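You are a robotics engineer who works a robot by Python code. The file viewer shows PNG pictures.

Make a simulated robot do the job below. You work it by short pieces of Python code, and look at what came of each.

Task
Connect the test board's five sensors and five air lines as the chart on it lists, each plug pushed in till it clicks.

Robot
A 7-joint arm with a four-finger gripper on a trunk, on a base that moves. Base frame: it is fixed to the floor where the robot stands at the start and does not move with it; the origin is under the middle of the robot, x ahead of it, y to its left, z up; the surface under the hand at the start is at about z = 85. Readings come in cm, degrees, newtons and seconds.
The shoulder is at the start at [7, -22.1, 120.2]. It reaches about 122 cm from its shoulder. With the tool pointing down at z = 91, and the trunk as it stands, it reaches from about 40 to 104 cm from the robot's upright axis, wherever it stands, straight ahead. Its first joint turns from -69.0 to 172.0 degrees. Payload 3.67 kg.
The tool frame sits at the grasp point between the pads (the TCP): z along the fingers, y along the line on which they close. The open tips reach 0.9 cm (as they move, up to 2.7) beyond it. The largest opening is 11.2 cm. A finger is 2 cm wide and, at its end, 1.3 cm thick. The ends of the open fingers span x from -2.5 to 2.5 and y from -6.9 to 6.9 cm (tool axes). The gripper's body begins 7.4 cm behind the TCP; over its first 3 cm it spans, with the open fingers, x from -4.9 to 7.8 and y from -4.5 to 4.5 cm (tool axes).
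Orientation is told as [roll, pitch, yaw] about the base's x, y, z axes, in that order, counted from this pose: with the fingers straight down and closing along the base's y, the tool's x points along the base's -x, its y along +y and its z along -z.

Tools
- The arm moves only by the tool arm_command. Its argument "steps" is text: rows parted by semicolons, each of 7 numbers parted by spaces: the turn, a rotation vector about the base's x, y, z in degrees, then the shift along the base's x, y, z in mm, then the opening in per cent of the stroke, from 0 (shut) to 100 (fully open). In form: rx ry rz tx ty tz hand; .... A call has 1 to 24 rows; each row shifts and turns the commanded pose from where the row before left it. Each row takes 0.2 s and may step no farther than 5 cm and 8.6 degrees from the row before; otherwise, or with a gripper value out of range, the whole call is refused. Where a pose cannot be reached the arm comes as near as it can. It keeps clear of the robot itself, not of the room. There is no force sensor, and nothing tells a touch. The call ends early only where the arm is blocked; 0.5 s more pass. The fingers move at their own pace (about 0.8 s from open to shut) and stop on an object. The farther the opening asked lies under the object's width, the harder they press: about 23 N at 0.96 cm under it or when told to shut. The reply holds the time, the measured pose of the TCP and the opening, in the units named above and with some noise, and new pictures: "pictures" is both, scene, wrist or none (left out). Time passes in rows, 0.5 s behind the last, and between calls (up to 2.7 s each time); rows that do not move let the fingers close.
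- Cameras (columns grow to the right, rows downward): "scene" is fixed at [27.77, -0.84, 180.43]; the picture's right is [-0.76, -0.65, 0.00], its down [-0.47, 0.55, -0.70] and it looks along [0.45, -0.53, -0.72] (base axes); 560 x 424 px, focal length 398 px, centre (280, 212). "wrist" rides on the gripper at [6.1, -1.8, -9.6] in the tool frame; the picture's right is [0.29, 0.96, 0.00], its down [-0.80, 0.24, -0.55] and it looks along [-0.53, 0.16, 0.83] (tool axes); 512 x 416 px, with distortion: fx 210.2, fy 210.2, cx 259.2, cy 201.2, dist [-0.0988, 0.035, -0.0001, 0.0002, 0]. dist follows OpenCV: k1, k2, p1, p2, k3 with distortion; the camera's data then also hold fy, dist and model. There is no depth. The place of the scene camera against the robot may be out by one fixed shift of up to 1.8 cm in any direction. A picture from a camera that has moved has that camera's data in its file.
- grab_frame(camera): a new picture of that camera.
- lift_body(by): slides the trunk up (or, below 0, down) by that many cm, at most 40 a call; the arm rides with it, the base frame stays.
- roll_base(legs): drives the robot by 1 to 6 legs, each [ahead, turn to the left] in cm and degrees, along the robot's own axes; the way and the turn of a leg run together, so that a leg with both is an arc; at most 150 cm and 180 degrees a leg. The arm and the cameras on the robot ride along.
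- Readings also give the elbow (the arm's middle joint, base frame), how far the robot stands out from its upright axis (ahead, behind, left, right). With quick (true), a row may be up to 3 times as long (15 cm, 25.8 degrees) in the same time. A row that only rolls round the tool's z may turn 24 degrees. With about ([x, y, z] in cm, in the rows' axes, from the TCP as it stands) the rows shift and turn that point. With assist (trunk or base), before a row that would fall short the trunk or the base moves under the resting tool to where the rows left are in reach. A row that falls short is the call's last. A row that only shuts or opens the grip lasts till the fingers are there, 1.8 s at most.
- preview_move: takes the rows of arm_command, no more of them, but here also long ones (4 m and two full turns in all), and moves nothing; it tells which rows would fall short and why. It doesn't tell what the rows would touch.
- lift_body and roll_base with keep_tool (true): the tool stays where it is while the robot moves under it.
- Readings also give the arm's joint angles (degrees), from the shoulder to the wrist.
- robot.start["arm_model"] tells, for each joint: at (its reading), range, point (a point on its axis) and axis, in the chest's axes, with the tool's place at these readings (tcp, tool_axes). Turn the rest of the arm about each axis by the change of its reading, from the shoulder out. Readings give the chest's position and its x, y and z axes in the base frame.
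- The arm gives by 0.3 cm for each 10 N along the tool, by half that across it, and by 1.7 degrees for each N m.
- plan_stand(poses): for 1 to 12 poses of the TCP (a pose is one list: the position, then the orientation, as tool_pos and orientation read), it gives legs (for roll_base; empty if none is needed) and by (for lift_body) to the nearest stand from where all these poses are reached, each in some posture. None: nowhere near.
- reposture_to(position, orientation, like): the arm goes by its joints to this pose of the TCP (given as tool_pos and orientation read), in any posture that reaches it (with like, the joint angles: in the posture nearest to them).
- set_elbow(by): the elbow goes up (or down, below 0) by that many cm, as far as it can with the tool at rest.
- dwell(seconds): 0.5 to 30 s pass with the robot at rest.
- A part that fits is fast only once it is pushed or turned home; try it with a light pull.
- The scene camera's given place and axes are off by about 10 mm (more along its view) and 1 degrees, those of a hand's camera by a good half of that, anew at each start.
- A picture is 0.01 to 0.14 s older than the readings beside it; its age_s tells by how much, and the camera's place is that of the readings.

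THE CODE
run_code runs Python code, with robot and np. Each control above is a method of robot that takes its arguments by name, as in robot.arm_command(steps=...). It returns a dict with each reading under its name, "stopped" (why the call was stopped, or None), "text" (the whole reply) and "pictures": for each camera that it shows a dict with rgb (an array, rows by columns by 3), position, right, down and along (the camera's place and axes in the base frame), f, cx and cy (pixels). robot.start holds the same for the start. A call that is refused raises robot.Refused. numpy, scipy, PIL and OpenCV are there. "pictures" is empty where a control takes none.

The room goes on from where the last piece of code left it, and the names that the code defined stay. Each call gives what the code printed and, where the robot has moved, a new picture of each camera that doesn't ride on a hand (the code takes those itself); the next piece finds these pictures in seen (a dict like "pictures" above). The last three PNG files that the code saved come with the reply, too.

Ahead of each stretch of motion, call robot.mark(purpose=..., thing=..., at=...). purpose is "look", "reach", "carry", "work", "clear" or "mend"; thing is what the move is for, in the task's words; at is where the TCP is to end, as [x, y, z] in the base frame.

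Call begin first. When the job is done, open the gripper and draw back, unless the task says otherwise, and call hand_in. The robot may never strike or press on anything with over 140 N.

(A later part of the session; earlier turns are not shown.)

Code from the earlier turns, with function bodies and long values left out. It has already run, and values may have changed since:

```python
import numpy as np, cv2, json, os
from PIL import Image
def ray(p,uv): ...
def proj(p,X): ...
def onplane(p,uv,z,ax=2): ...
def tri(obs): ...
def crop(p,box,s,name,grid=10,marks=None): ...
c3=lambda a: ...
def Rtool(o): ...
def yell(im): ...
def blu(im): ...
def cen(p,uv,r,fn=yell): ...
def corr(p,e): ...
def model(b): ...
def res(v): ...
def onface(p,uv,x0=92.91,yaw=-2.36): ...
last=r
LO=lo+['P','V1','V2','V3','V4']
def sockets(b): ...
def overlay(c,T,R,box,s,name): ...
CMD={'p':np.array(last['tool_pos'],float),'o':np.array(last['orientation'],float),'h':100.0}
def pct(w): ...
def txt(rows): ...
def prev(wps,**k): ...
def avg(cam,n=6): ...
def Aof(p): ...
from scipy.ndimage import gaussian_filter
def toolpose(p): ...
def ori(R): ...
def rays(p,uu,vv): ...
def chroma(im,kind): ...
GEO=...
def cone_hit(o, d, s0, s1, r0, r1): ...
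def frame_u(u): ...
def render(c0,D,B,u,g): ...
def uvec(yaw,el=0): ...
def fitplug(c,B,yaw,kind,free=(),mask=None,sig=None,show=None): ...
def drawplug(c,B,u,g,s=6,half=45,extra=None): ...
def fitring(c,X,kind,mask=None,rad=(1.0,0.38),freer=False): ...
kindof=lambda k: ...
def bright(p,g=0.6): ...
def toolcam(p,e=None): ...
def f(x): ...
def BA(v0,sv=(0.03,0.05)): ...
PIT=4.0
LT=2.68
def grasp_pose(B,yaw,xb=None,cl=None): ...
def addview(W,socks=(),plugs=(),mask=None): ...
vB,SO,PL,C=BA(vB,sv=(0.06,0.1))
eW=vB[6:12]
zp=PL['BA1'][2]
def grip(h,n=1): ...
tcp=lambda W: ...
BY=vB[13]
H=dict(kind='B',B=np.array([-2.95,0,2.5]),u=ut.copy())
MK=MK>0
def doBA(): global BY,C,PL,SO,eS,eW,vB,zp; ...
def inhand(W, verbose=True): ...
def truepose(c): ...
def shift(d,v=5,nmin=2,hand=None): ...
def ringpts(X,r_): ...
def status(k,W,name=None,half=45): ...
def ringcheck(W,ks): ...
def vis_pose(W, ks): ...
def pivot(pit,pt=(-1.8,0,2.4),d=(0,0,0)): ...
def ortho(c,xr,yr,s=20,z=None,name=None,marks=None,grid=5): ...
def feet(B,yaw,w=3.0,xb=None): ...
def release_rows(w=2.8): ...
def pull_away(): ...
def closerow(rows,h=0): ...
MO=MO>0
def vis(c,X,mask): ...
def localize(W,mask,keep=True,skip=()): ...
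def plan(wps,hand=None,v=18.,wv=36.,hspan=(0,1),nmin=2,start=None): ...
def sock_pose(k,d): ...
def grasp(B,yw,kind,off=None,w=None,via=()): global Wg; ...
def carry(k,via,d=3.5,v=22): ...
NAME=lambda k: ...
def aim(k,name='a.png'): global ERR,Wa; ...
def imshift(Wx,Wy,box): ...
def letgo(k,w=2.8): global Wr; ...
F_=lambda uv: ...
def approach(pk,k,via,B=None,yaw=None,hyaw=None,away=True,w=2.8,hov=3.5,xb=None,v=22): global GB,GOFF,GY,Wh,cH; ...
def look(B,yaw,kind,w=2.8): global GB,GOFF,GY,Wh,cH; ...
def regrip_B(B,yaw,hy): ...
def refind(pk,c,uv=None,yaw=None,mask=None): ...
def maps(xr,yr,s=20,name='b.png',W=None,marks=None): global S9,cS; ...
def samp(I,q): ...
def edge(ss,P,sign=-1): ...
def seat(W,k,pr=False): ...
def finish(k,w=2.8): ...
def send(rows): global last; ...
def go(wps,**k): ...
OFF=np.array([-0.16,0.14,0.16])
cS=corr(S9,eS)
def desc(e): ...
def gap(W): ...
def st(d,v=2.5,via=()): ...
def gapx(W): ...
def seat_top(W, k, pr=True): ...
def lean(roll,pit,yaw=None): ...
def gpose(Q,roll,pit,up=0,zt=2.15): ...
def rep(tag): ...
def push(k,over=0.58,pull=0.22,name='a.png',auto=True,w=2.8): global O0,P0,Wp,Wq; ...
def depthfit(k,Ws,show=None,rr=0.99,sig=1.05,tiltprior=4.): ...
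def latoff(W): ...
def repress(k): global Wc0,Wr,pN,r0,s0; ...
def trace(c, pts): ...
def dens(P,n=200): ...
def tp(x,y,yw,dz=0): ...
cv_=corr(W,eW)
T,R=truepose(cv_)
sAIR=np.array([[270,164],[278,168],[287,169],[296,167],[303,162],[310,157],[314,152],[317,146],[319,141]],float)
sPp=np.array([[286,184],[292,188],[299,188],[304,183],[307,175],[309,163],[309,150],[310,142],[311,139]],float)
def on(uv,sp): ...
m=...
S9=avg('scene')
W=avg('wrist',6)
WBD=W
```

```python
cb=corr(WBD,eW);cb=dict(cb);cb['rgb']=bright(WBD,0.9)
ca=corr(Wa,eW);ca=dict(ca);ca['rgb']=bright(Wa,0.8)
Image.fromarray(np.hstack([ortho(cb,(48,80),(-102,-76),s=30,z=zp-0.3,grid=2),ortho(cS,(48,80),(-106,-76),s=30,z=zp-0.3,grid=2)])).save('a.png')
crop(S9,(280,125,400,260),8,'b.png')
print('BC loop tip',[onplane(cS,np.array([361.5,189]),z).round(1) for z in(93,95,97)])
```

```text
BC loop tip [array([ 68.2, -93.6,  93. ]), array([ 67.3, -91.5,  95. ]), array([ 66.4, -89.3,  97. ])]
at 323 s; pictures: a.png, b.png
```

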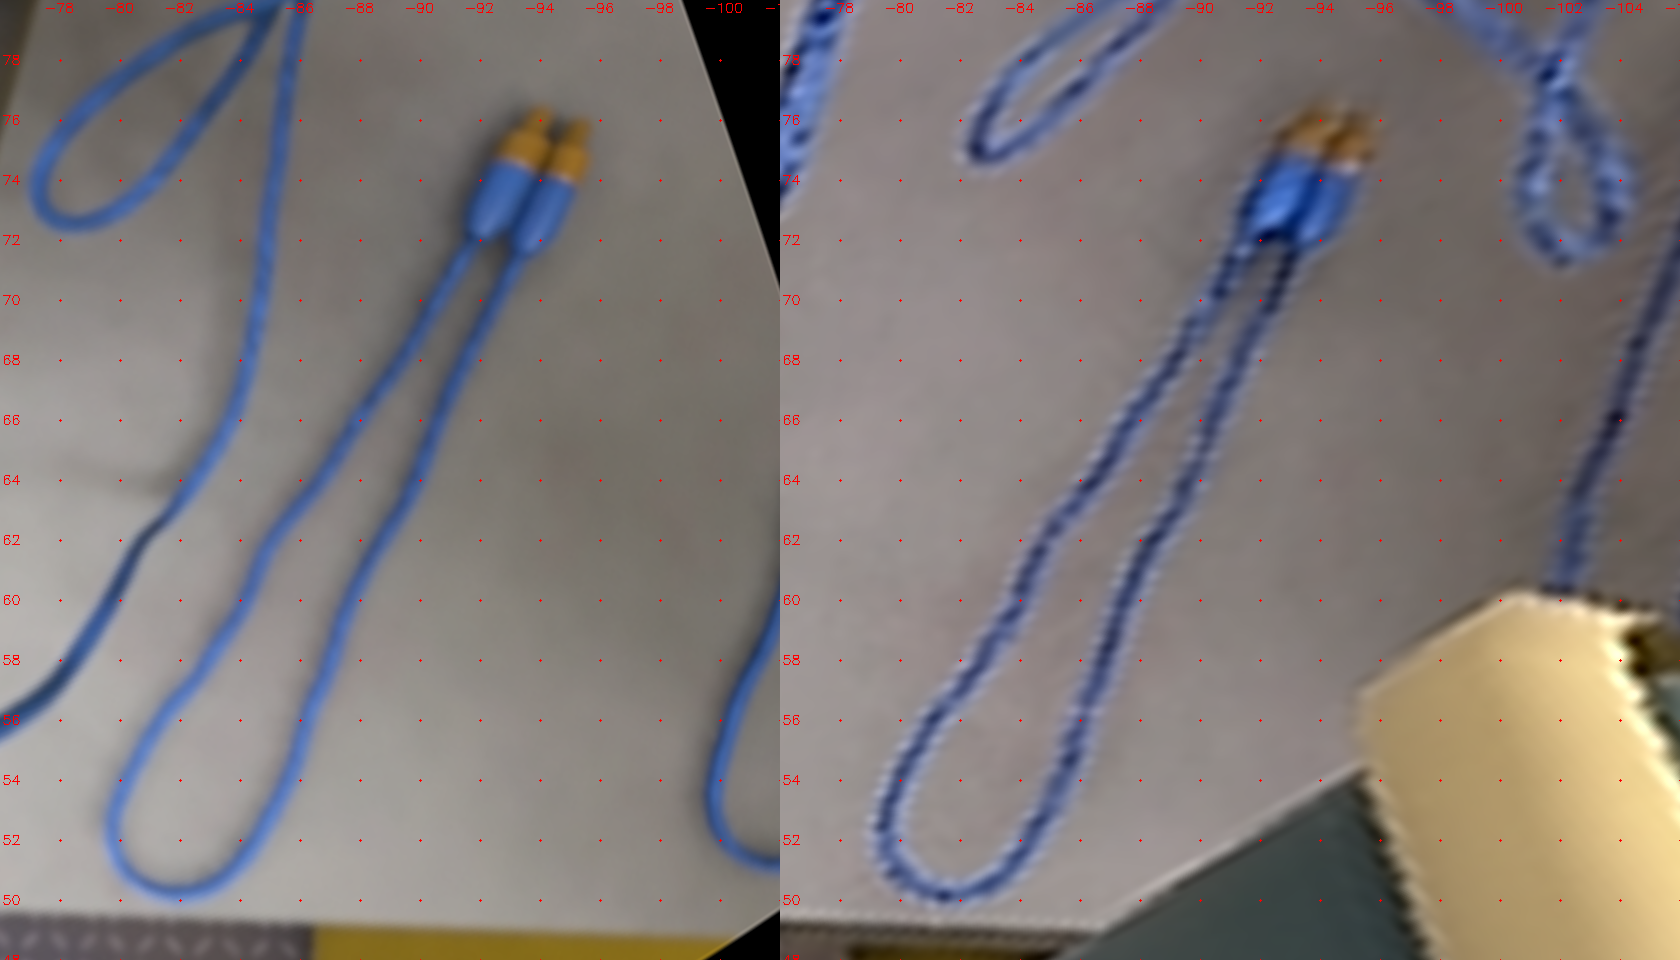

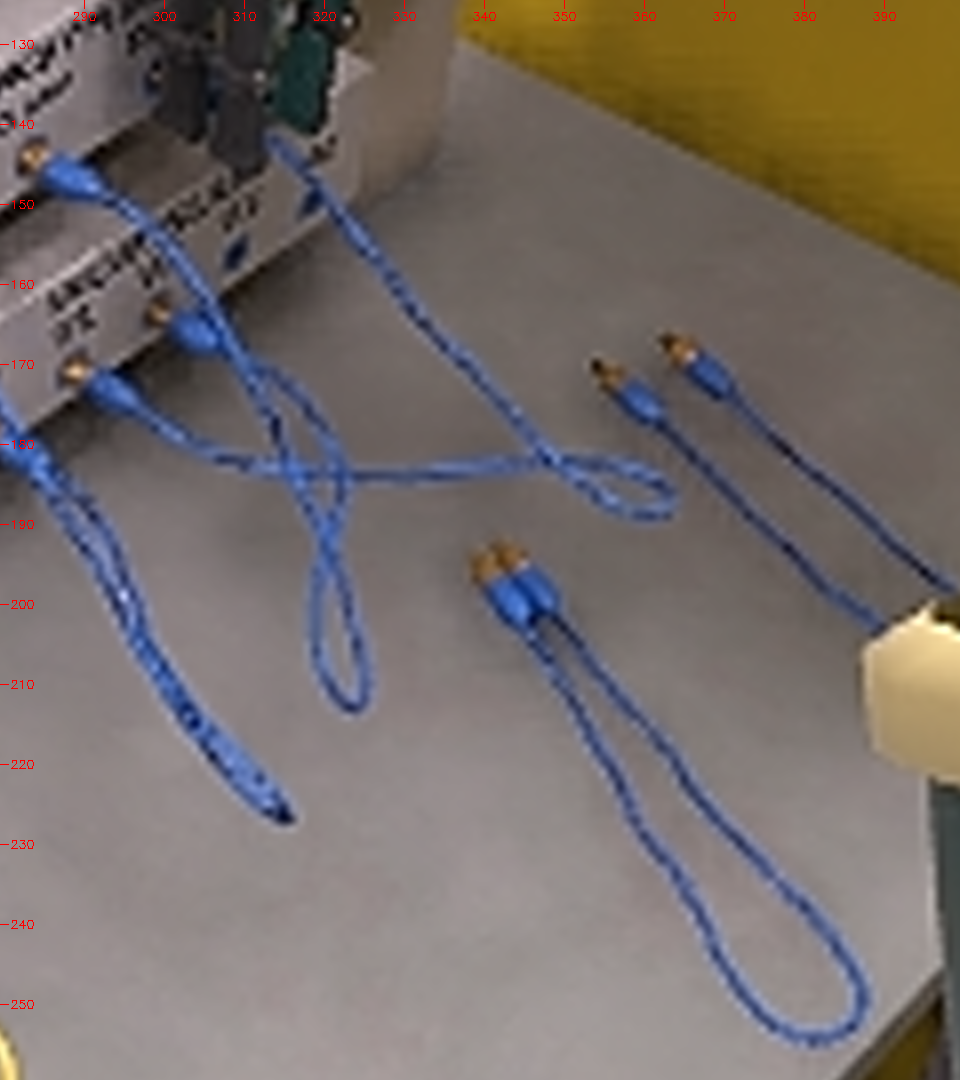

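```python
def fit2(c,x,mask=None,name=None):
    g=GEO['B'];ss=3;x=np.array(x,float)
    q=proj(c,[np.r_[x[i:i+2],zp]+uvec(x[i+2])*s for i in(0,3) for s in(-3.6,2.4)]);pad=c['f']*1.1/((np.r_[x[:2],zp]-c['position'])@c['along'])+2
    x0,y0=np.maximum(0,np.floor(q.min(0)-pad)).astype(int);x1,y1=np.minimum([512,416],np.ceil(q.max(0)+pad)).astype(int)
    vv,uu=np.mgrid[y0*ss:y1*ss,x0*ss:x1*ss];D=rays(c,(uu+.5)/ss-.5,(vv+.5)/ss-.5);I=chroma(c['rgb'][y0:y1,x0:x1],'B');M=np.ones(I.shape,bool) if mask is None else mask[y0:y1,x0:x1]
    bg=np.median(I[M]);Jb=np.clip((I-bg)/(np.percentile(I[M],95)-bg),0,0.8)/0.8;Jg=np.clip((bg-I)/(bg-np.percentile(I[M],3)),0,0.8)/0.8
    def mod(x):
        L=[render(c['position'],D,np.r_[x[i:i+2],zp],uvec(x[i+2]),g).reshape(vv.shape) for i in(0,3)];near=int(np.linalg.norm(x[:2]-c['position'][:2])>np.linalg.norm(x[3:5]-c['position'][:2]));LL=np.where(L[near]>0,L[near],L[1-near])
        f=lambda m:gaussian_filter(m.astype(float),1.1*ss).reshape(y1-y0,ss,x1-x0,ss).mean((1,3));b,gd=f(LL==1),f(LL>1);d=b-gd
        return np.r_[(np.clip(d,0,0.8)/0.8)[M],(np.clip(-d,0,0.8)/0.8)[M]]
    y=np.r_[Jb[M],Jg[M]];h=np.array([0.04,0.04,1.5]*2)
    for k in range(12):
        r=mod(x)-y;Jc=np.array([(mod(x+h*e)-mod(x-h*e))/2 for e in np.eye(6)]).T;dx=-np.linalg.solve(Jc.T@Jc+1e-3*np.eye(6),Jc.T@r);x=x+np.clip(dx,-5,5)*h
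        if np.abs(dx).max()<0.05:break
    print('two plugs',x.round(2),'rms',r.std().round(3),'spacing',abs((x[:2]-x[3:5])@uvec(0.5*(x[2]+x[5])+90)[:2]).round(2));return x
X2p=fit2(corr(Wa,eW),[74.5,-93.2,-28,74.1,-94.7,-25],MO)
X2q=fit2(corr(WBD,eW),X2p,MK)
def epose(G,yw,r,h,roll,w,off=None):
    # G: point on the groove beside the middle of the left plug's body; r to the right, h above the plugs' axis
    o=lean(roll,4,yw);u=uvec(yw);E=np.array([G[0],G[1],zp+h])+r*np.array([u[1],-u[0],0])
    return (E-Rtool(o)@np.array([-1.5,-(w/2+1.3),LT])-(OFF if off is None else off),o)
def groove(x):
    yw=0.5*(x[2]+x[5]);u=uvec(yw);rt=np.array([u[1],-u[0],0]);B1=np.r_[x[:2],zp];B2=np.r_[x[3:5],zp]
    return B1-1.7*uvec(x[2])+0.5*(((B2-1.7*uvec(x[5]))-(B1-1.7*uvec(x[2])))@rt)*rt,yw
G,yw=groove(X2p);print(G,yw)
wps=[pull_away(),(np.array([79.0,-96.0,110.0]),lean(6,4,-10)),epose(G,yw,7.5,11,22,2.8),epose(G,yw,4.0,4.2,31,2.8),epose(G,yw,0,2.4,32,2.8)]
for w in wps: print(w[0].round(1),w[1].round(1))
prev(wps,v=22,wv=40)
```

```text
two plugs [ 74.24 -92.82 -28.36  73.82 -94.18 -25.23] rms 0.102 spacing 1.4
two plugs [ 74.23 -92.83 -29.14  73.78 -94.15 -25.33] rms 0.106 spacing 1.38
[ 72.40800903 -92.68180121  85.60773409] -26.792940214437888
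[ 86.  -89.  111.9] [ 0.  -3.8 -2.2]
[ 79. -96. 110.] [  6.   -4.  -10.4]
[ 68.4 -97.4  99.8] [ 22.   -3.7 -28.3]
[ 69.7 -94.7  93.2] [ 31.1  -3.4 -28.9]
[ 71.5 -91.2  91.5] [ 32.1  -3.4 -28.9]
13 rows
every row is in reach
at 323 s; pictures: scene
```

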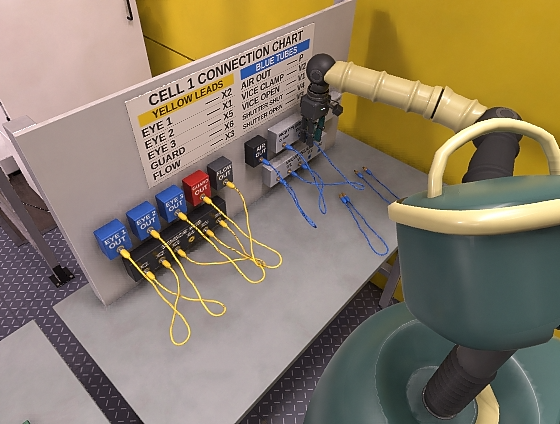

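```python
robot.mark(purpose='reach',thing=NAME('V3'),at=grasp_pose(np.r_[X2p[:2],zp],X2p[2])[0].round(1).tolist())
go([pull_away(),(np.array([79.5,-97.5,109.5]),lean(6,4,-10)),epose(G,yw,10,9.5,22,2.8),epose(G,yw,7.0,3.2,31,2.8),epose(G,yw,0,2.0,32,2.8)],v=22,wv=40)
Wh=avg('wrist',8);c=localize(Wh,MO);GOFF=truepose(c)[0]-CMD['p'];print('off',GOFF.round(2))
X2r=fit2(c,X2p,MO);c2=dict(c);c2['rgb']=bright(Wh,0.7)
o1=drawplug(c2,np.r_[X2r[:2],zp],uvec(X2r[2]),GEO['B'],s=7,half=62)
Image.fromarray(np.hstack([o1,cv2.resize(c2['rgb'],(int(512*o1.shape[0]/416),o1.shape[0]),interpolation=cv2.INTER_CUBIC)])).save('b.png')
S9=avg('scene');crop(S9,(280,115,400,250),8,'c.png')
```

```text
t 326.6 pos [71.62, -90.86, 91.44] err [0.14 0.37 0.38] ori [32.0, -3.4, -29.0] w 2.74 q [140.7, 113.3, 45.9, 106.2, -80.4, -80.0, 28.3]
no landmarks
off [-0.06  0.41  0.48]
two plugs [ 73.73 -92.31 -23.14  73.3  -93.42 -15.47] rms 0.292 spacing 1.18
at 327 s; pictures: scene, b.png, c.png
```

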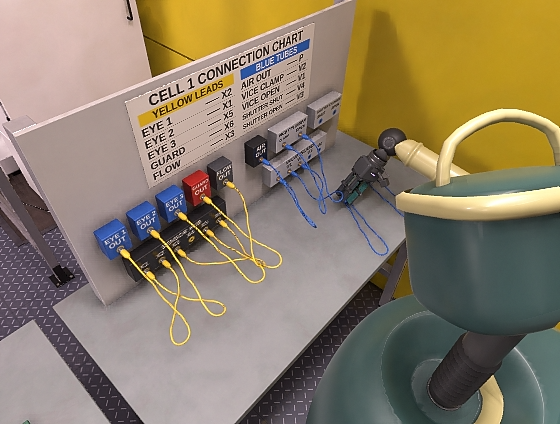

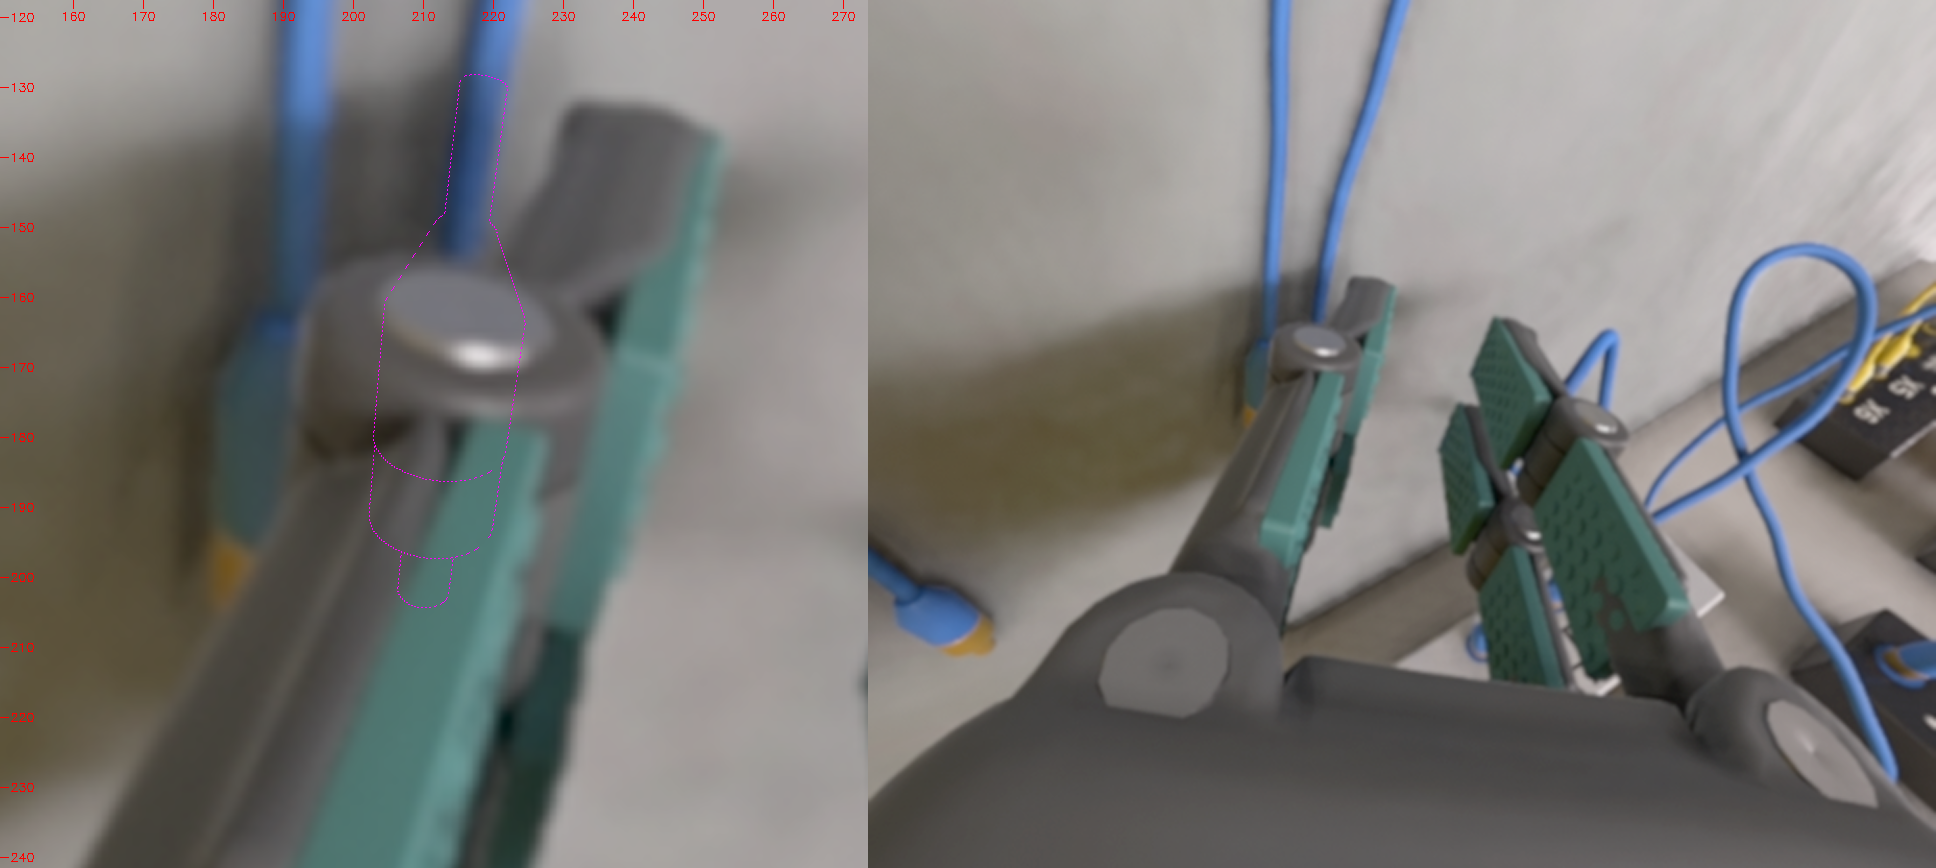

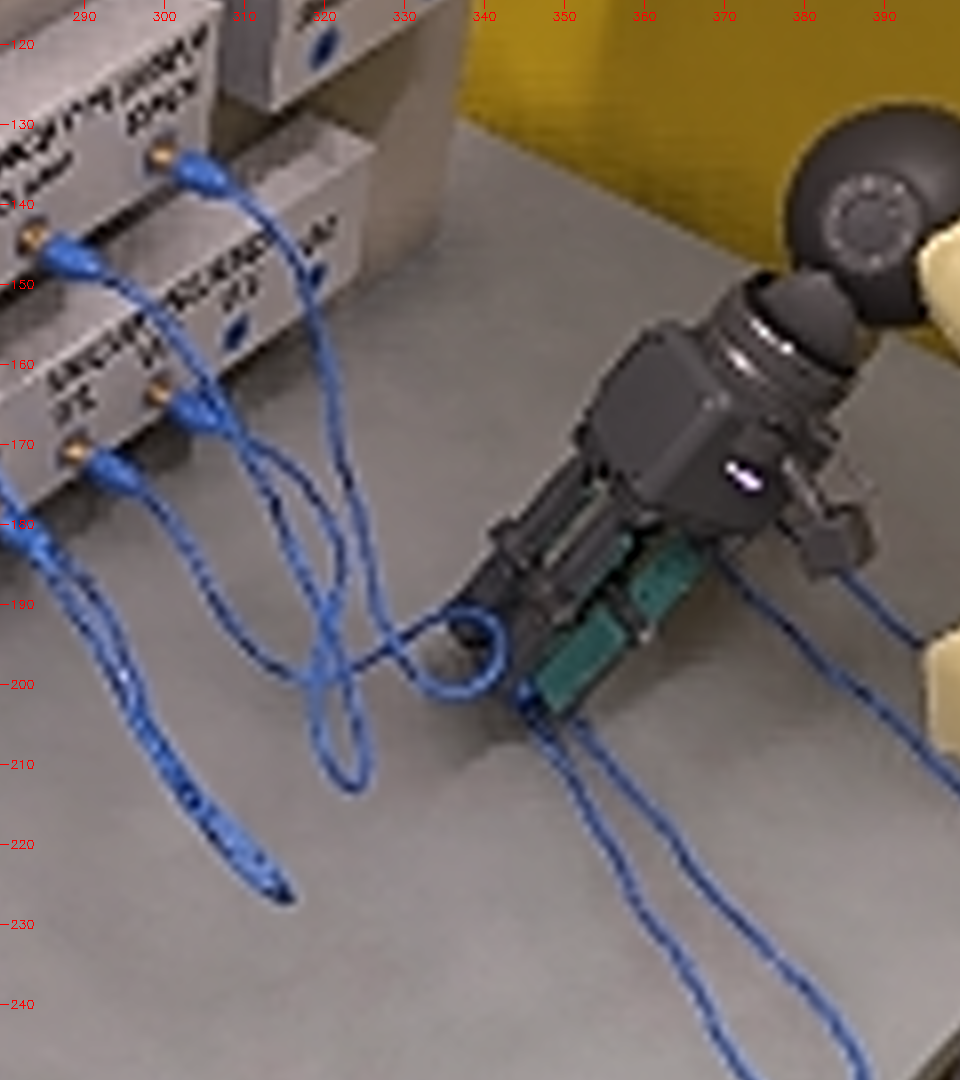

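```python
T,R=truepose(c);w=last['grip_width']
ex=[np.linspace(T+R@np.array([2.5,-w/2,LT]),T+R@np.array([2.5,-w/2-1.3,LT]),14),np.linspace(T+R@np.array([2.5,-w/2-1.3,LT]),T+R@np.array([-2.5,-w/2-1.3,LT]),40),np.linspace(G-4*uvec(yw),G+2*uvec(yw),30)]
o1=drawplug(c2,np.r_[X2p[:2],zp],uvec(X2p[2]),GEO['B'],s=7,half=62,extra=ex);o2=drawplug(c2,np.r_[X2p[3:5],zp],uvec(X2p[5]),GEO['B'],s=7,half=62)
Image.fromarray(np.hstack([o1,o2])).save('a.png')
E=T+R@np.array([-1.5,-w/2-1.3,LT]);u=uvec(yw);rt=np.array([u[1],-u[0],0]);print('edge s,r,h',np.round([(E-G)@u,(E-G)@rt,E[2]-zp],2))
```

```text
edge s,r,h [-0.03 -0.31  2.34]
at 327 s; pictures: a.png
```

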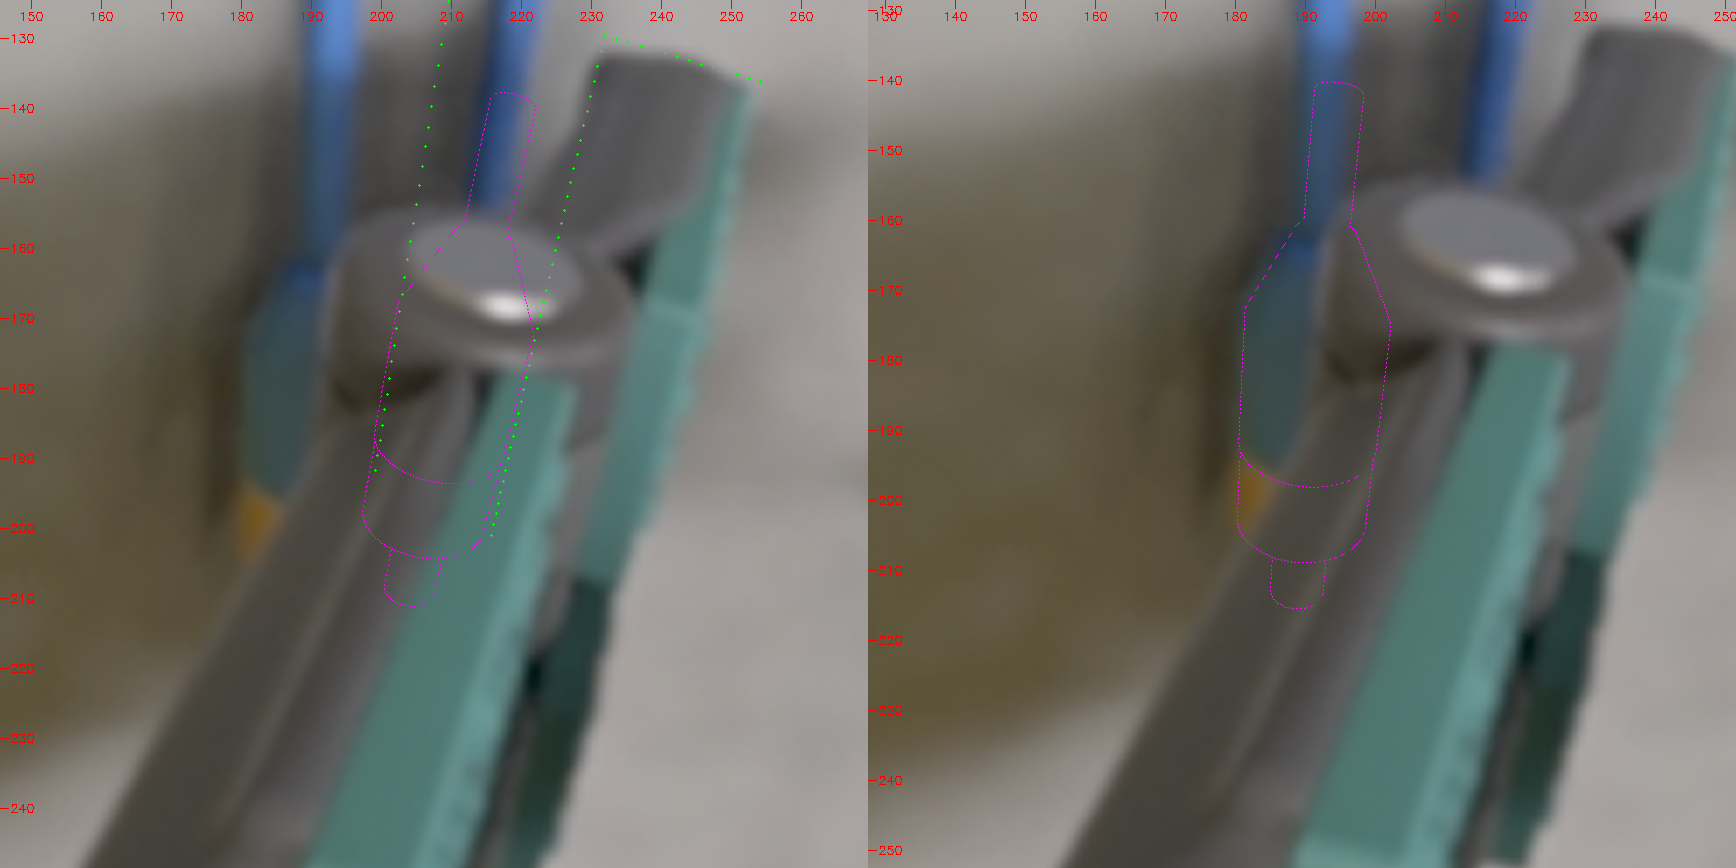

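```python
def edgenow():
    global c,Wh,GOFF
    Wh=avg('wrist',8);c=corr(Wh,eW);T,R=truepose(c);GOFF=T-CMD['p'];E=T+R@np.array([-1.5,-last['grip_width']/2-1.3,LT-0.2]);print('off',GOFF.round(2),'edge s,r,h',np.round([(E-G)@u,(E-G)@rt,E[2]-zp],2));return (E-G)@rt,E[2]-zp
send(plan([epose(G,yw,-0.05,0.45,32,2.8,GOFF)],v=5))
r_,h_=edgenow()
if abs(r_)<0.25 and 0.3<h_<0.85:
    send(plan([epose(G,yw,0.2,0.12,32,2.8,GOFF),epose(G,yw,1.1,-0.22,32,2.8,GOFF),epose(G,yw,2.6,-0.35,32,2.8,GOFF)],v=4));edgenow()
c2=dict(c);c2['rgb']=bright(Wh,0.7)
o1=drawplug(c2,np.r_[X2p[:2],zp],uvec(X2p[2]),GEO['B'],s=7,half=62)
Image.fromarray(np.hstack([o1,cv2.resize(c2['rgb'],(int(512*o1.shape[0]/416),o1.shape[0]),interpolation=cv2.INTER_CUBIC)])).save('b.png')
```

```text
t 327.6 pos [71.21, -91.47, 89.51] err [-0.19 -0.01  0.32] ori [32.1, -3.3, -29.1] w 2.74 q [141.0, 114.0, 44.0, 104.3, -80.6, -79.0, 25.8]
off [-0.14 -0.05  0.3 ] edge s,r,h [0.12 0.49 0.46]
at 328 s; pictures: scene, b.png
```

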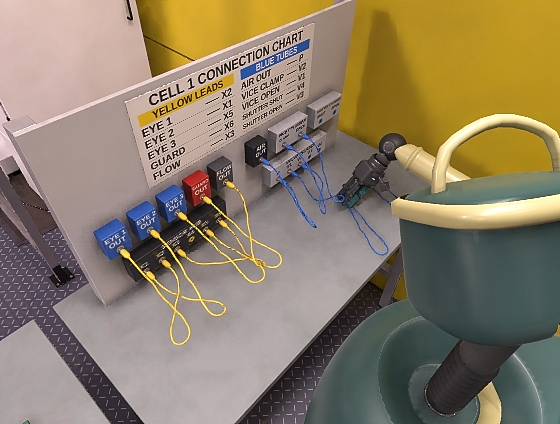

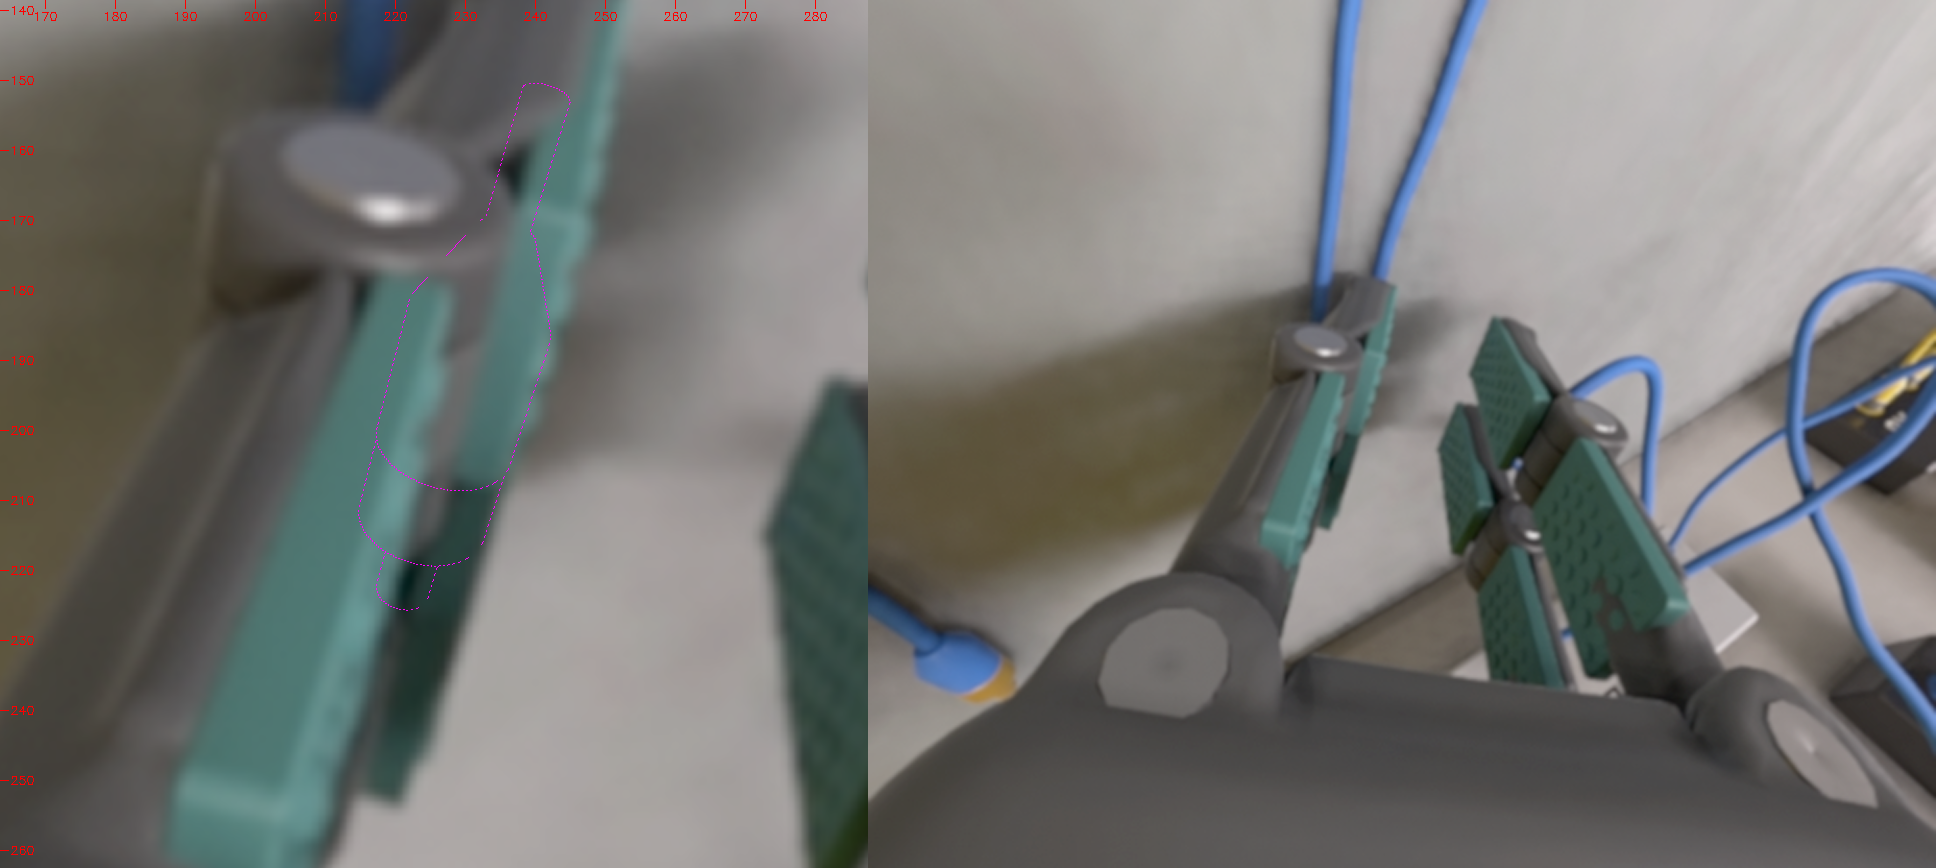

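```python
ca=corr(WBD,eW)
A=ortho(dict(ca,rgb=bright(WBD,0.8)),(62,78),(-99,-86),s=50,z=zp-0.1,grid=1);Bm=ortho(c2,(62,78),(-99,-86),s=50,z=zp-0.1,grid=1)
Image.fromarray(np.hstack([A,Bm])).save('a.png')
S9=avg('scene',10);crop(bright(S9,0.8),(325,175,375,225),18,'c.png')
```

```text
at 328 s; pictures: a.png, c.png
```

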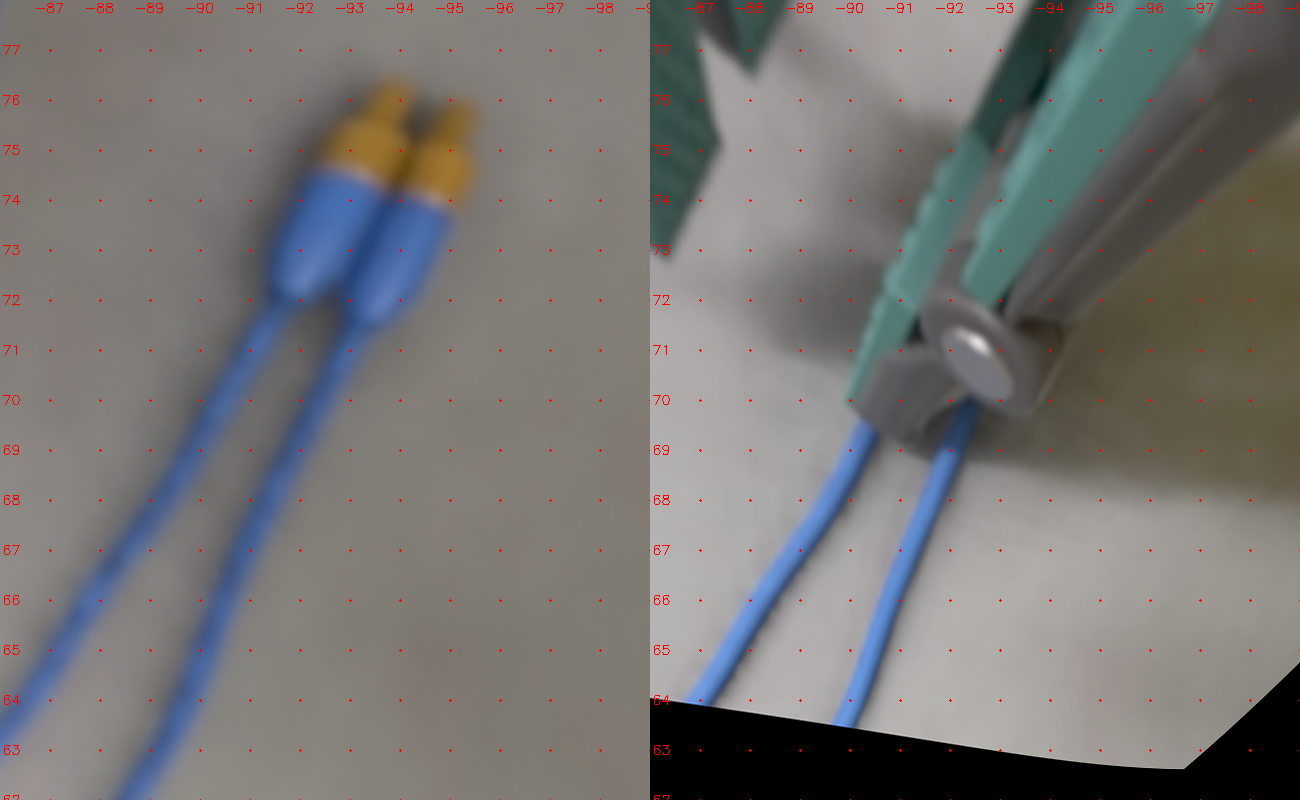

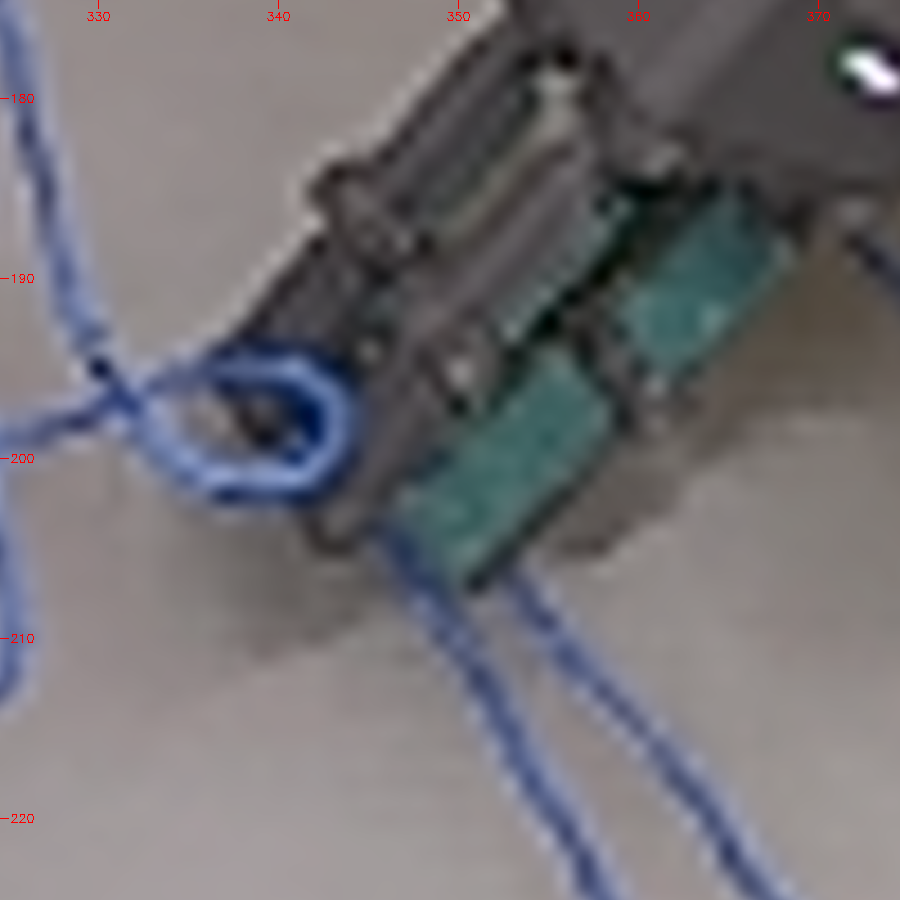

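```python
p1=CMD['p'].copy();o=CMD['o'].copy();Z=np.array([0,0,1.])
send(plan([(p1+0.25*rt-0.3*Z,o),(p1+1.1*rt-0.6*Z,o),(p1+2.5*rt-0.7*Z,o)],v=4));edgenow()
c2=dict(c);c2['rgb']=bright(Wh,0.7)
o1=drawplug(c2,np.r_[X2p[:2],zp],uvec(X2p[2]),GEO['B'],s=7,half=62)
Image.fromarray(np.hstack([o1,cv2.resize(c2['rgb'],(int(512*o1.shape[0]/416),o1.shape[0]),interpolation=cv2.INTER_CUBIC)])).save('b.png')
S9=avg('scene',10);crop(bright(S9,0.8),(325,175,375,225),14,'c.png')
```

```text
t 329.7 pos [70.2, -93.59, 88.75] err [-0.08  0.1   0.26] ori [32.2, -3.3, -29.1] w 2.85 q [139.8, 115.0, 45.4, 102.0, -80.0, -79.9, 22.4]
off [-0.23  0.    0.39] edge s,r,h [ 0.02  3.02 -0.19]
at 330 s; pictures: scene, b.png, c.png
```

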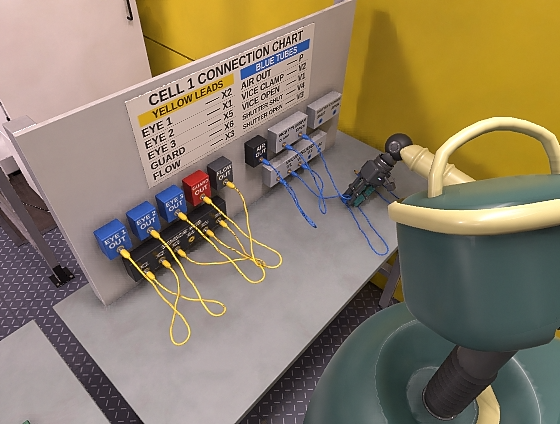

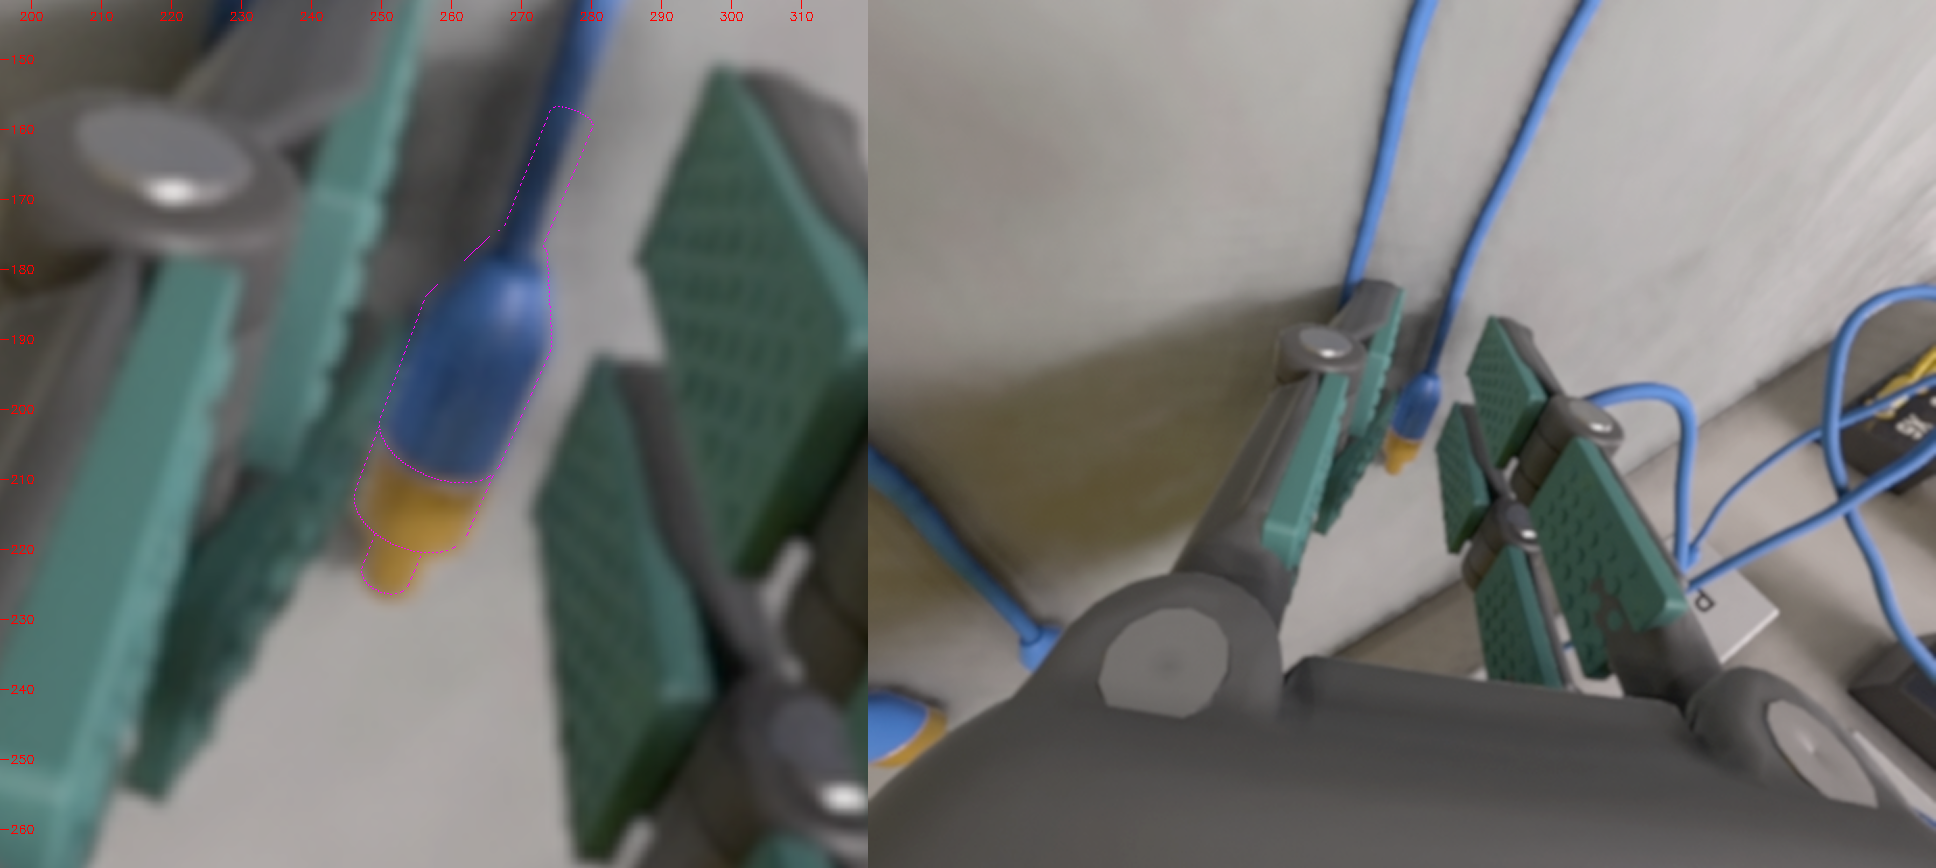

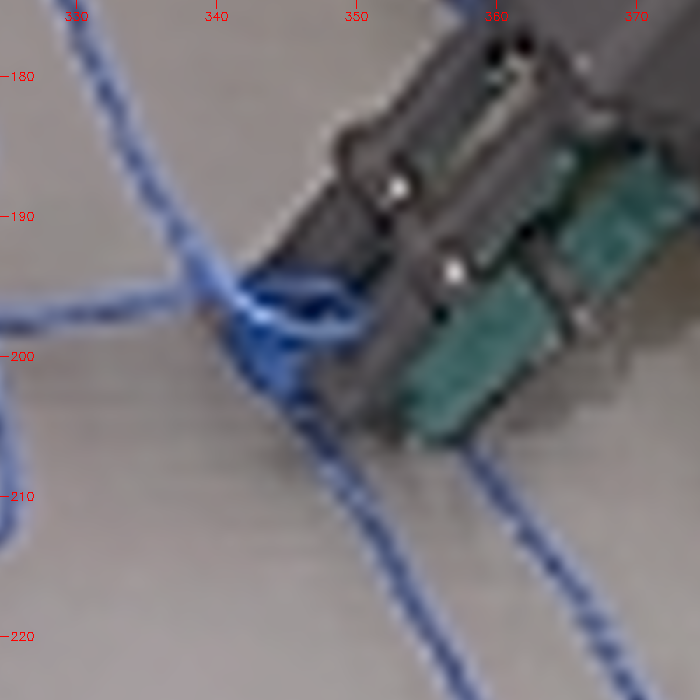

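```python
B1,y1,e,_=fitplug(c,np.r_[X2p[:2],zp],X2p[2],'B',mask=MO);print(B1,y1,e)
o1=ortho(c2,(60,80),(-102,-86),s=45,z=zp-0.1,grid=1,marks=feet(B1,y1,2.6))
o2=crop(bright(S9,0.8),(280,115,400,250),o1.shape[0]/135,None)
Image.fromarray(np.hstack([o1,o2[:o1.shape[0]]])).save('a.png')
```

```text
[ 74.18702688 -92.78608329  85.60773409] -27.02374389811423 0.11197435455082984
at 330 s; pictures: a.png
```

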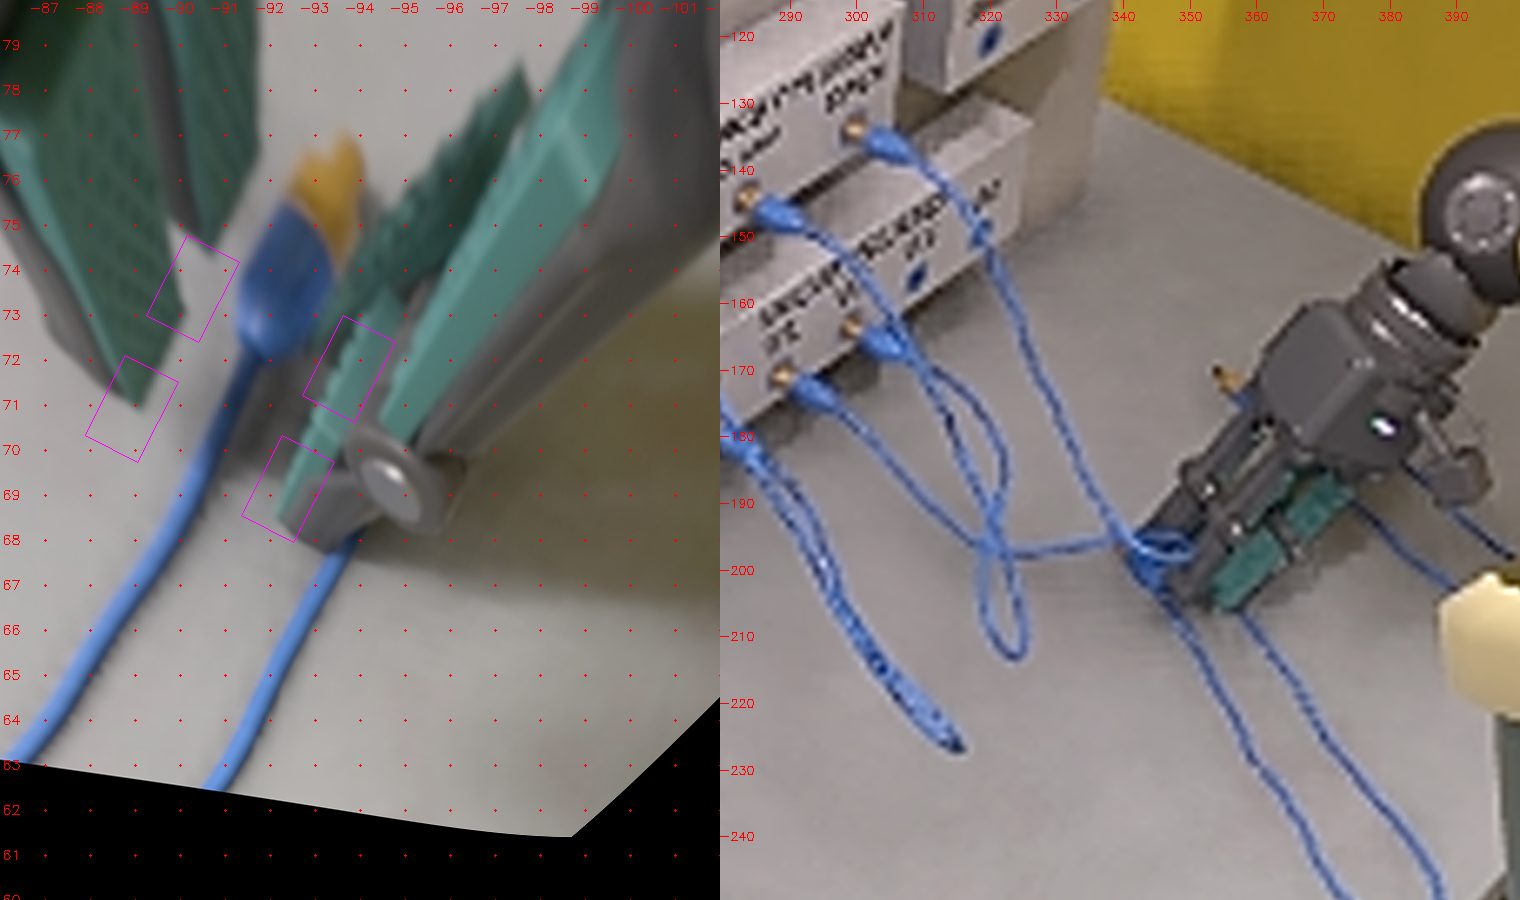

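```python
ROLLS={'V3':6}
def sock_pose(k,d):
    g=GEO[H['kind']];tip=H['B']+(g['ln']+g['lp'])*H['u'];o=lean(ROLLS.get(k,0),5.5 if k in LO else PIT)
    return SO[k]-d*uvec(BY)-Rtool(o)@tip,o
off=np.array([-0.18,0.15,0.27]);yg=-27.5;T,o,_=grasp_pose(B1,yg)
send(plan([epose(G,yw,2.55,0.05,22,2.8,off),epose(G,yw,2.25,-0.05,10,2.8,off),(T+[0,0,0.3]-off,o)],v=6,wv=34))
look(B1,yg,'B',2.8)
S9=avg('scene');crop(S9,(280,115,400,250),7,'c.png')
```

```text
t 332.5 pos [71.17, -91.47, 87.88] err [-0.21 -0.09 -0.04] ori [0.1, -3.8, -28.0] w 2.76 q [131.6, 101.7, 43.4, 110.9, -101.8, -84.7, 42.2]
marks ['BE1'] rms 0.45 fix [-0.    0.06 -0.1 ] true-CMD [-0.06 -0.14 -0.08] [ 0.15  0.22 -0.27]
plug [ 74.1  -92.58  85.61] moved [-0.08  0.21  0.  ] yaw -28.2 fit 0.086 GOFF [-0.11 -0.    0.04]
at 333 s; pictures: scene, b.png, c.png
```

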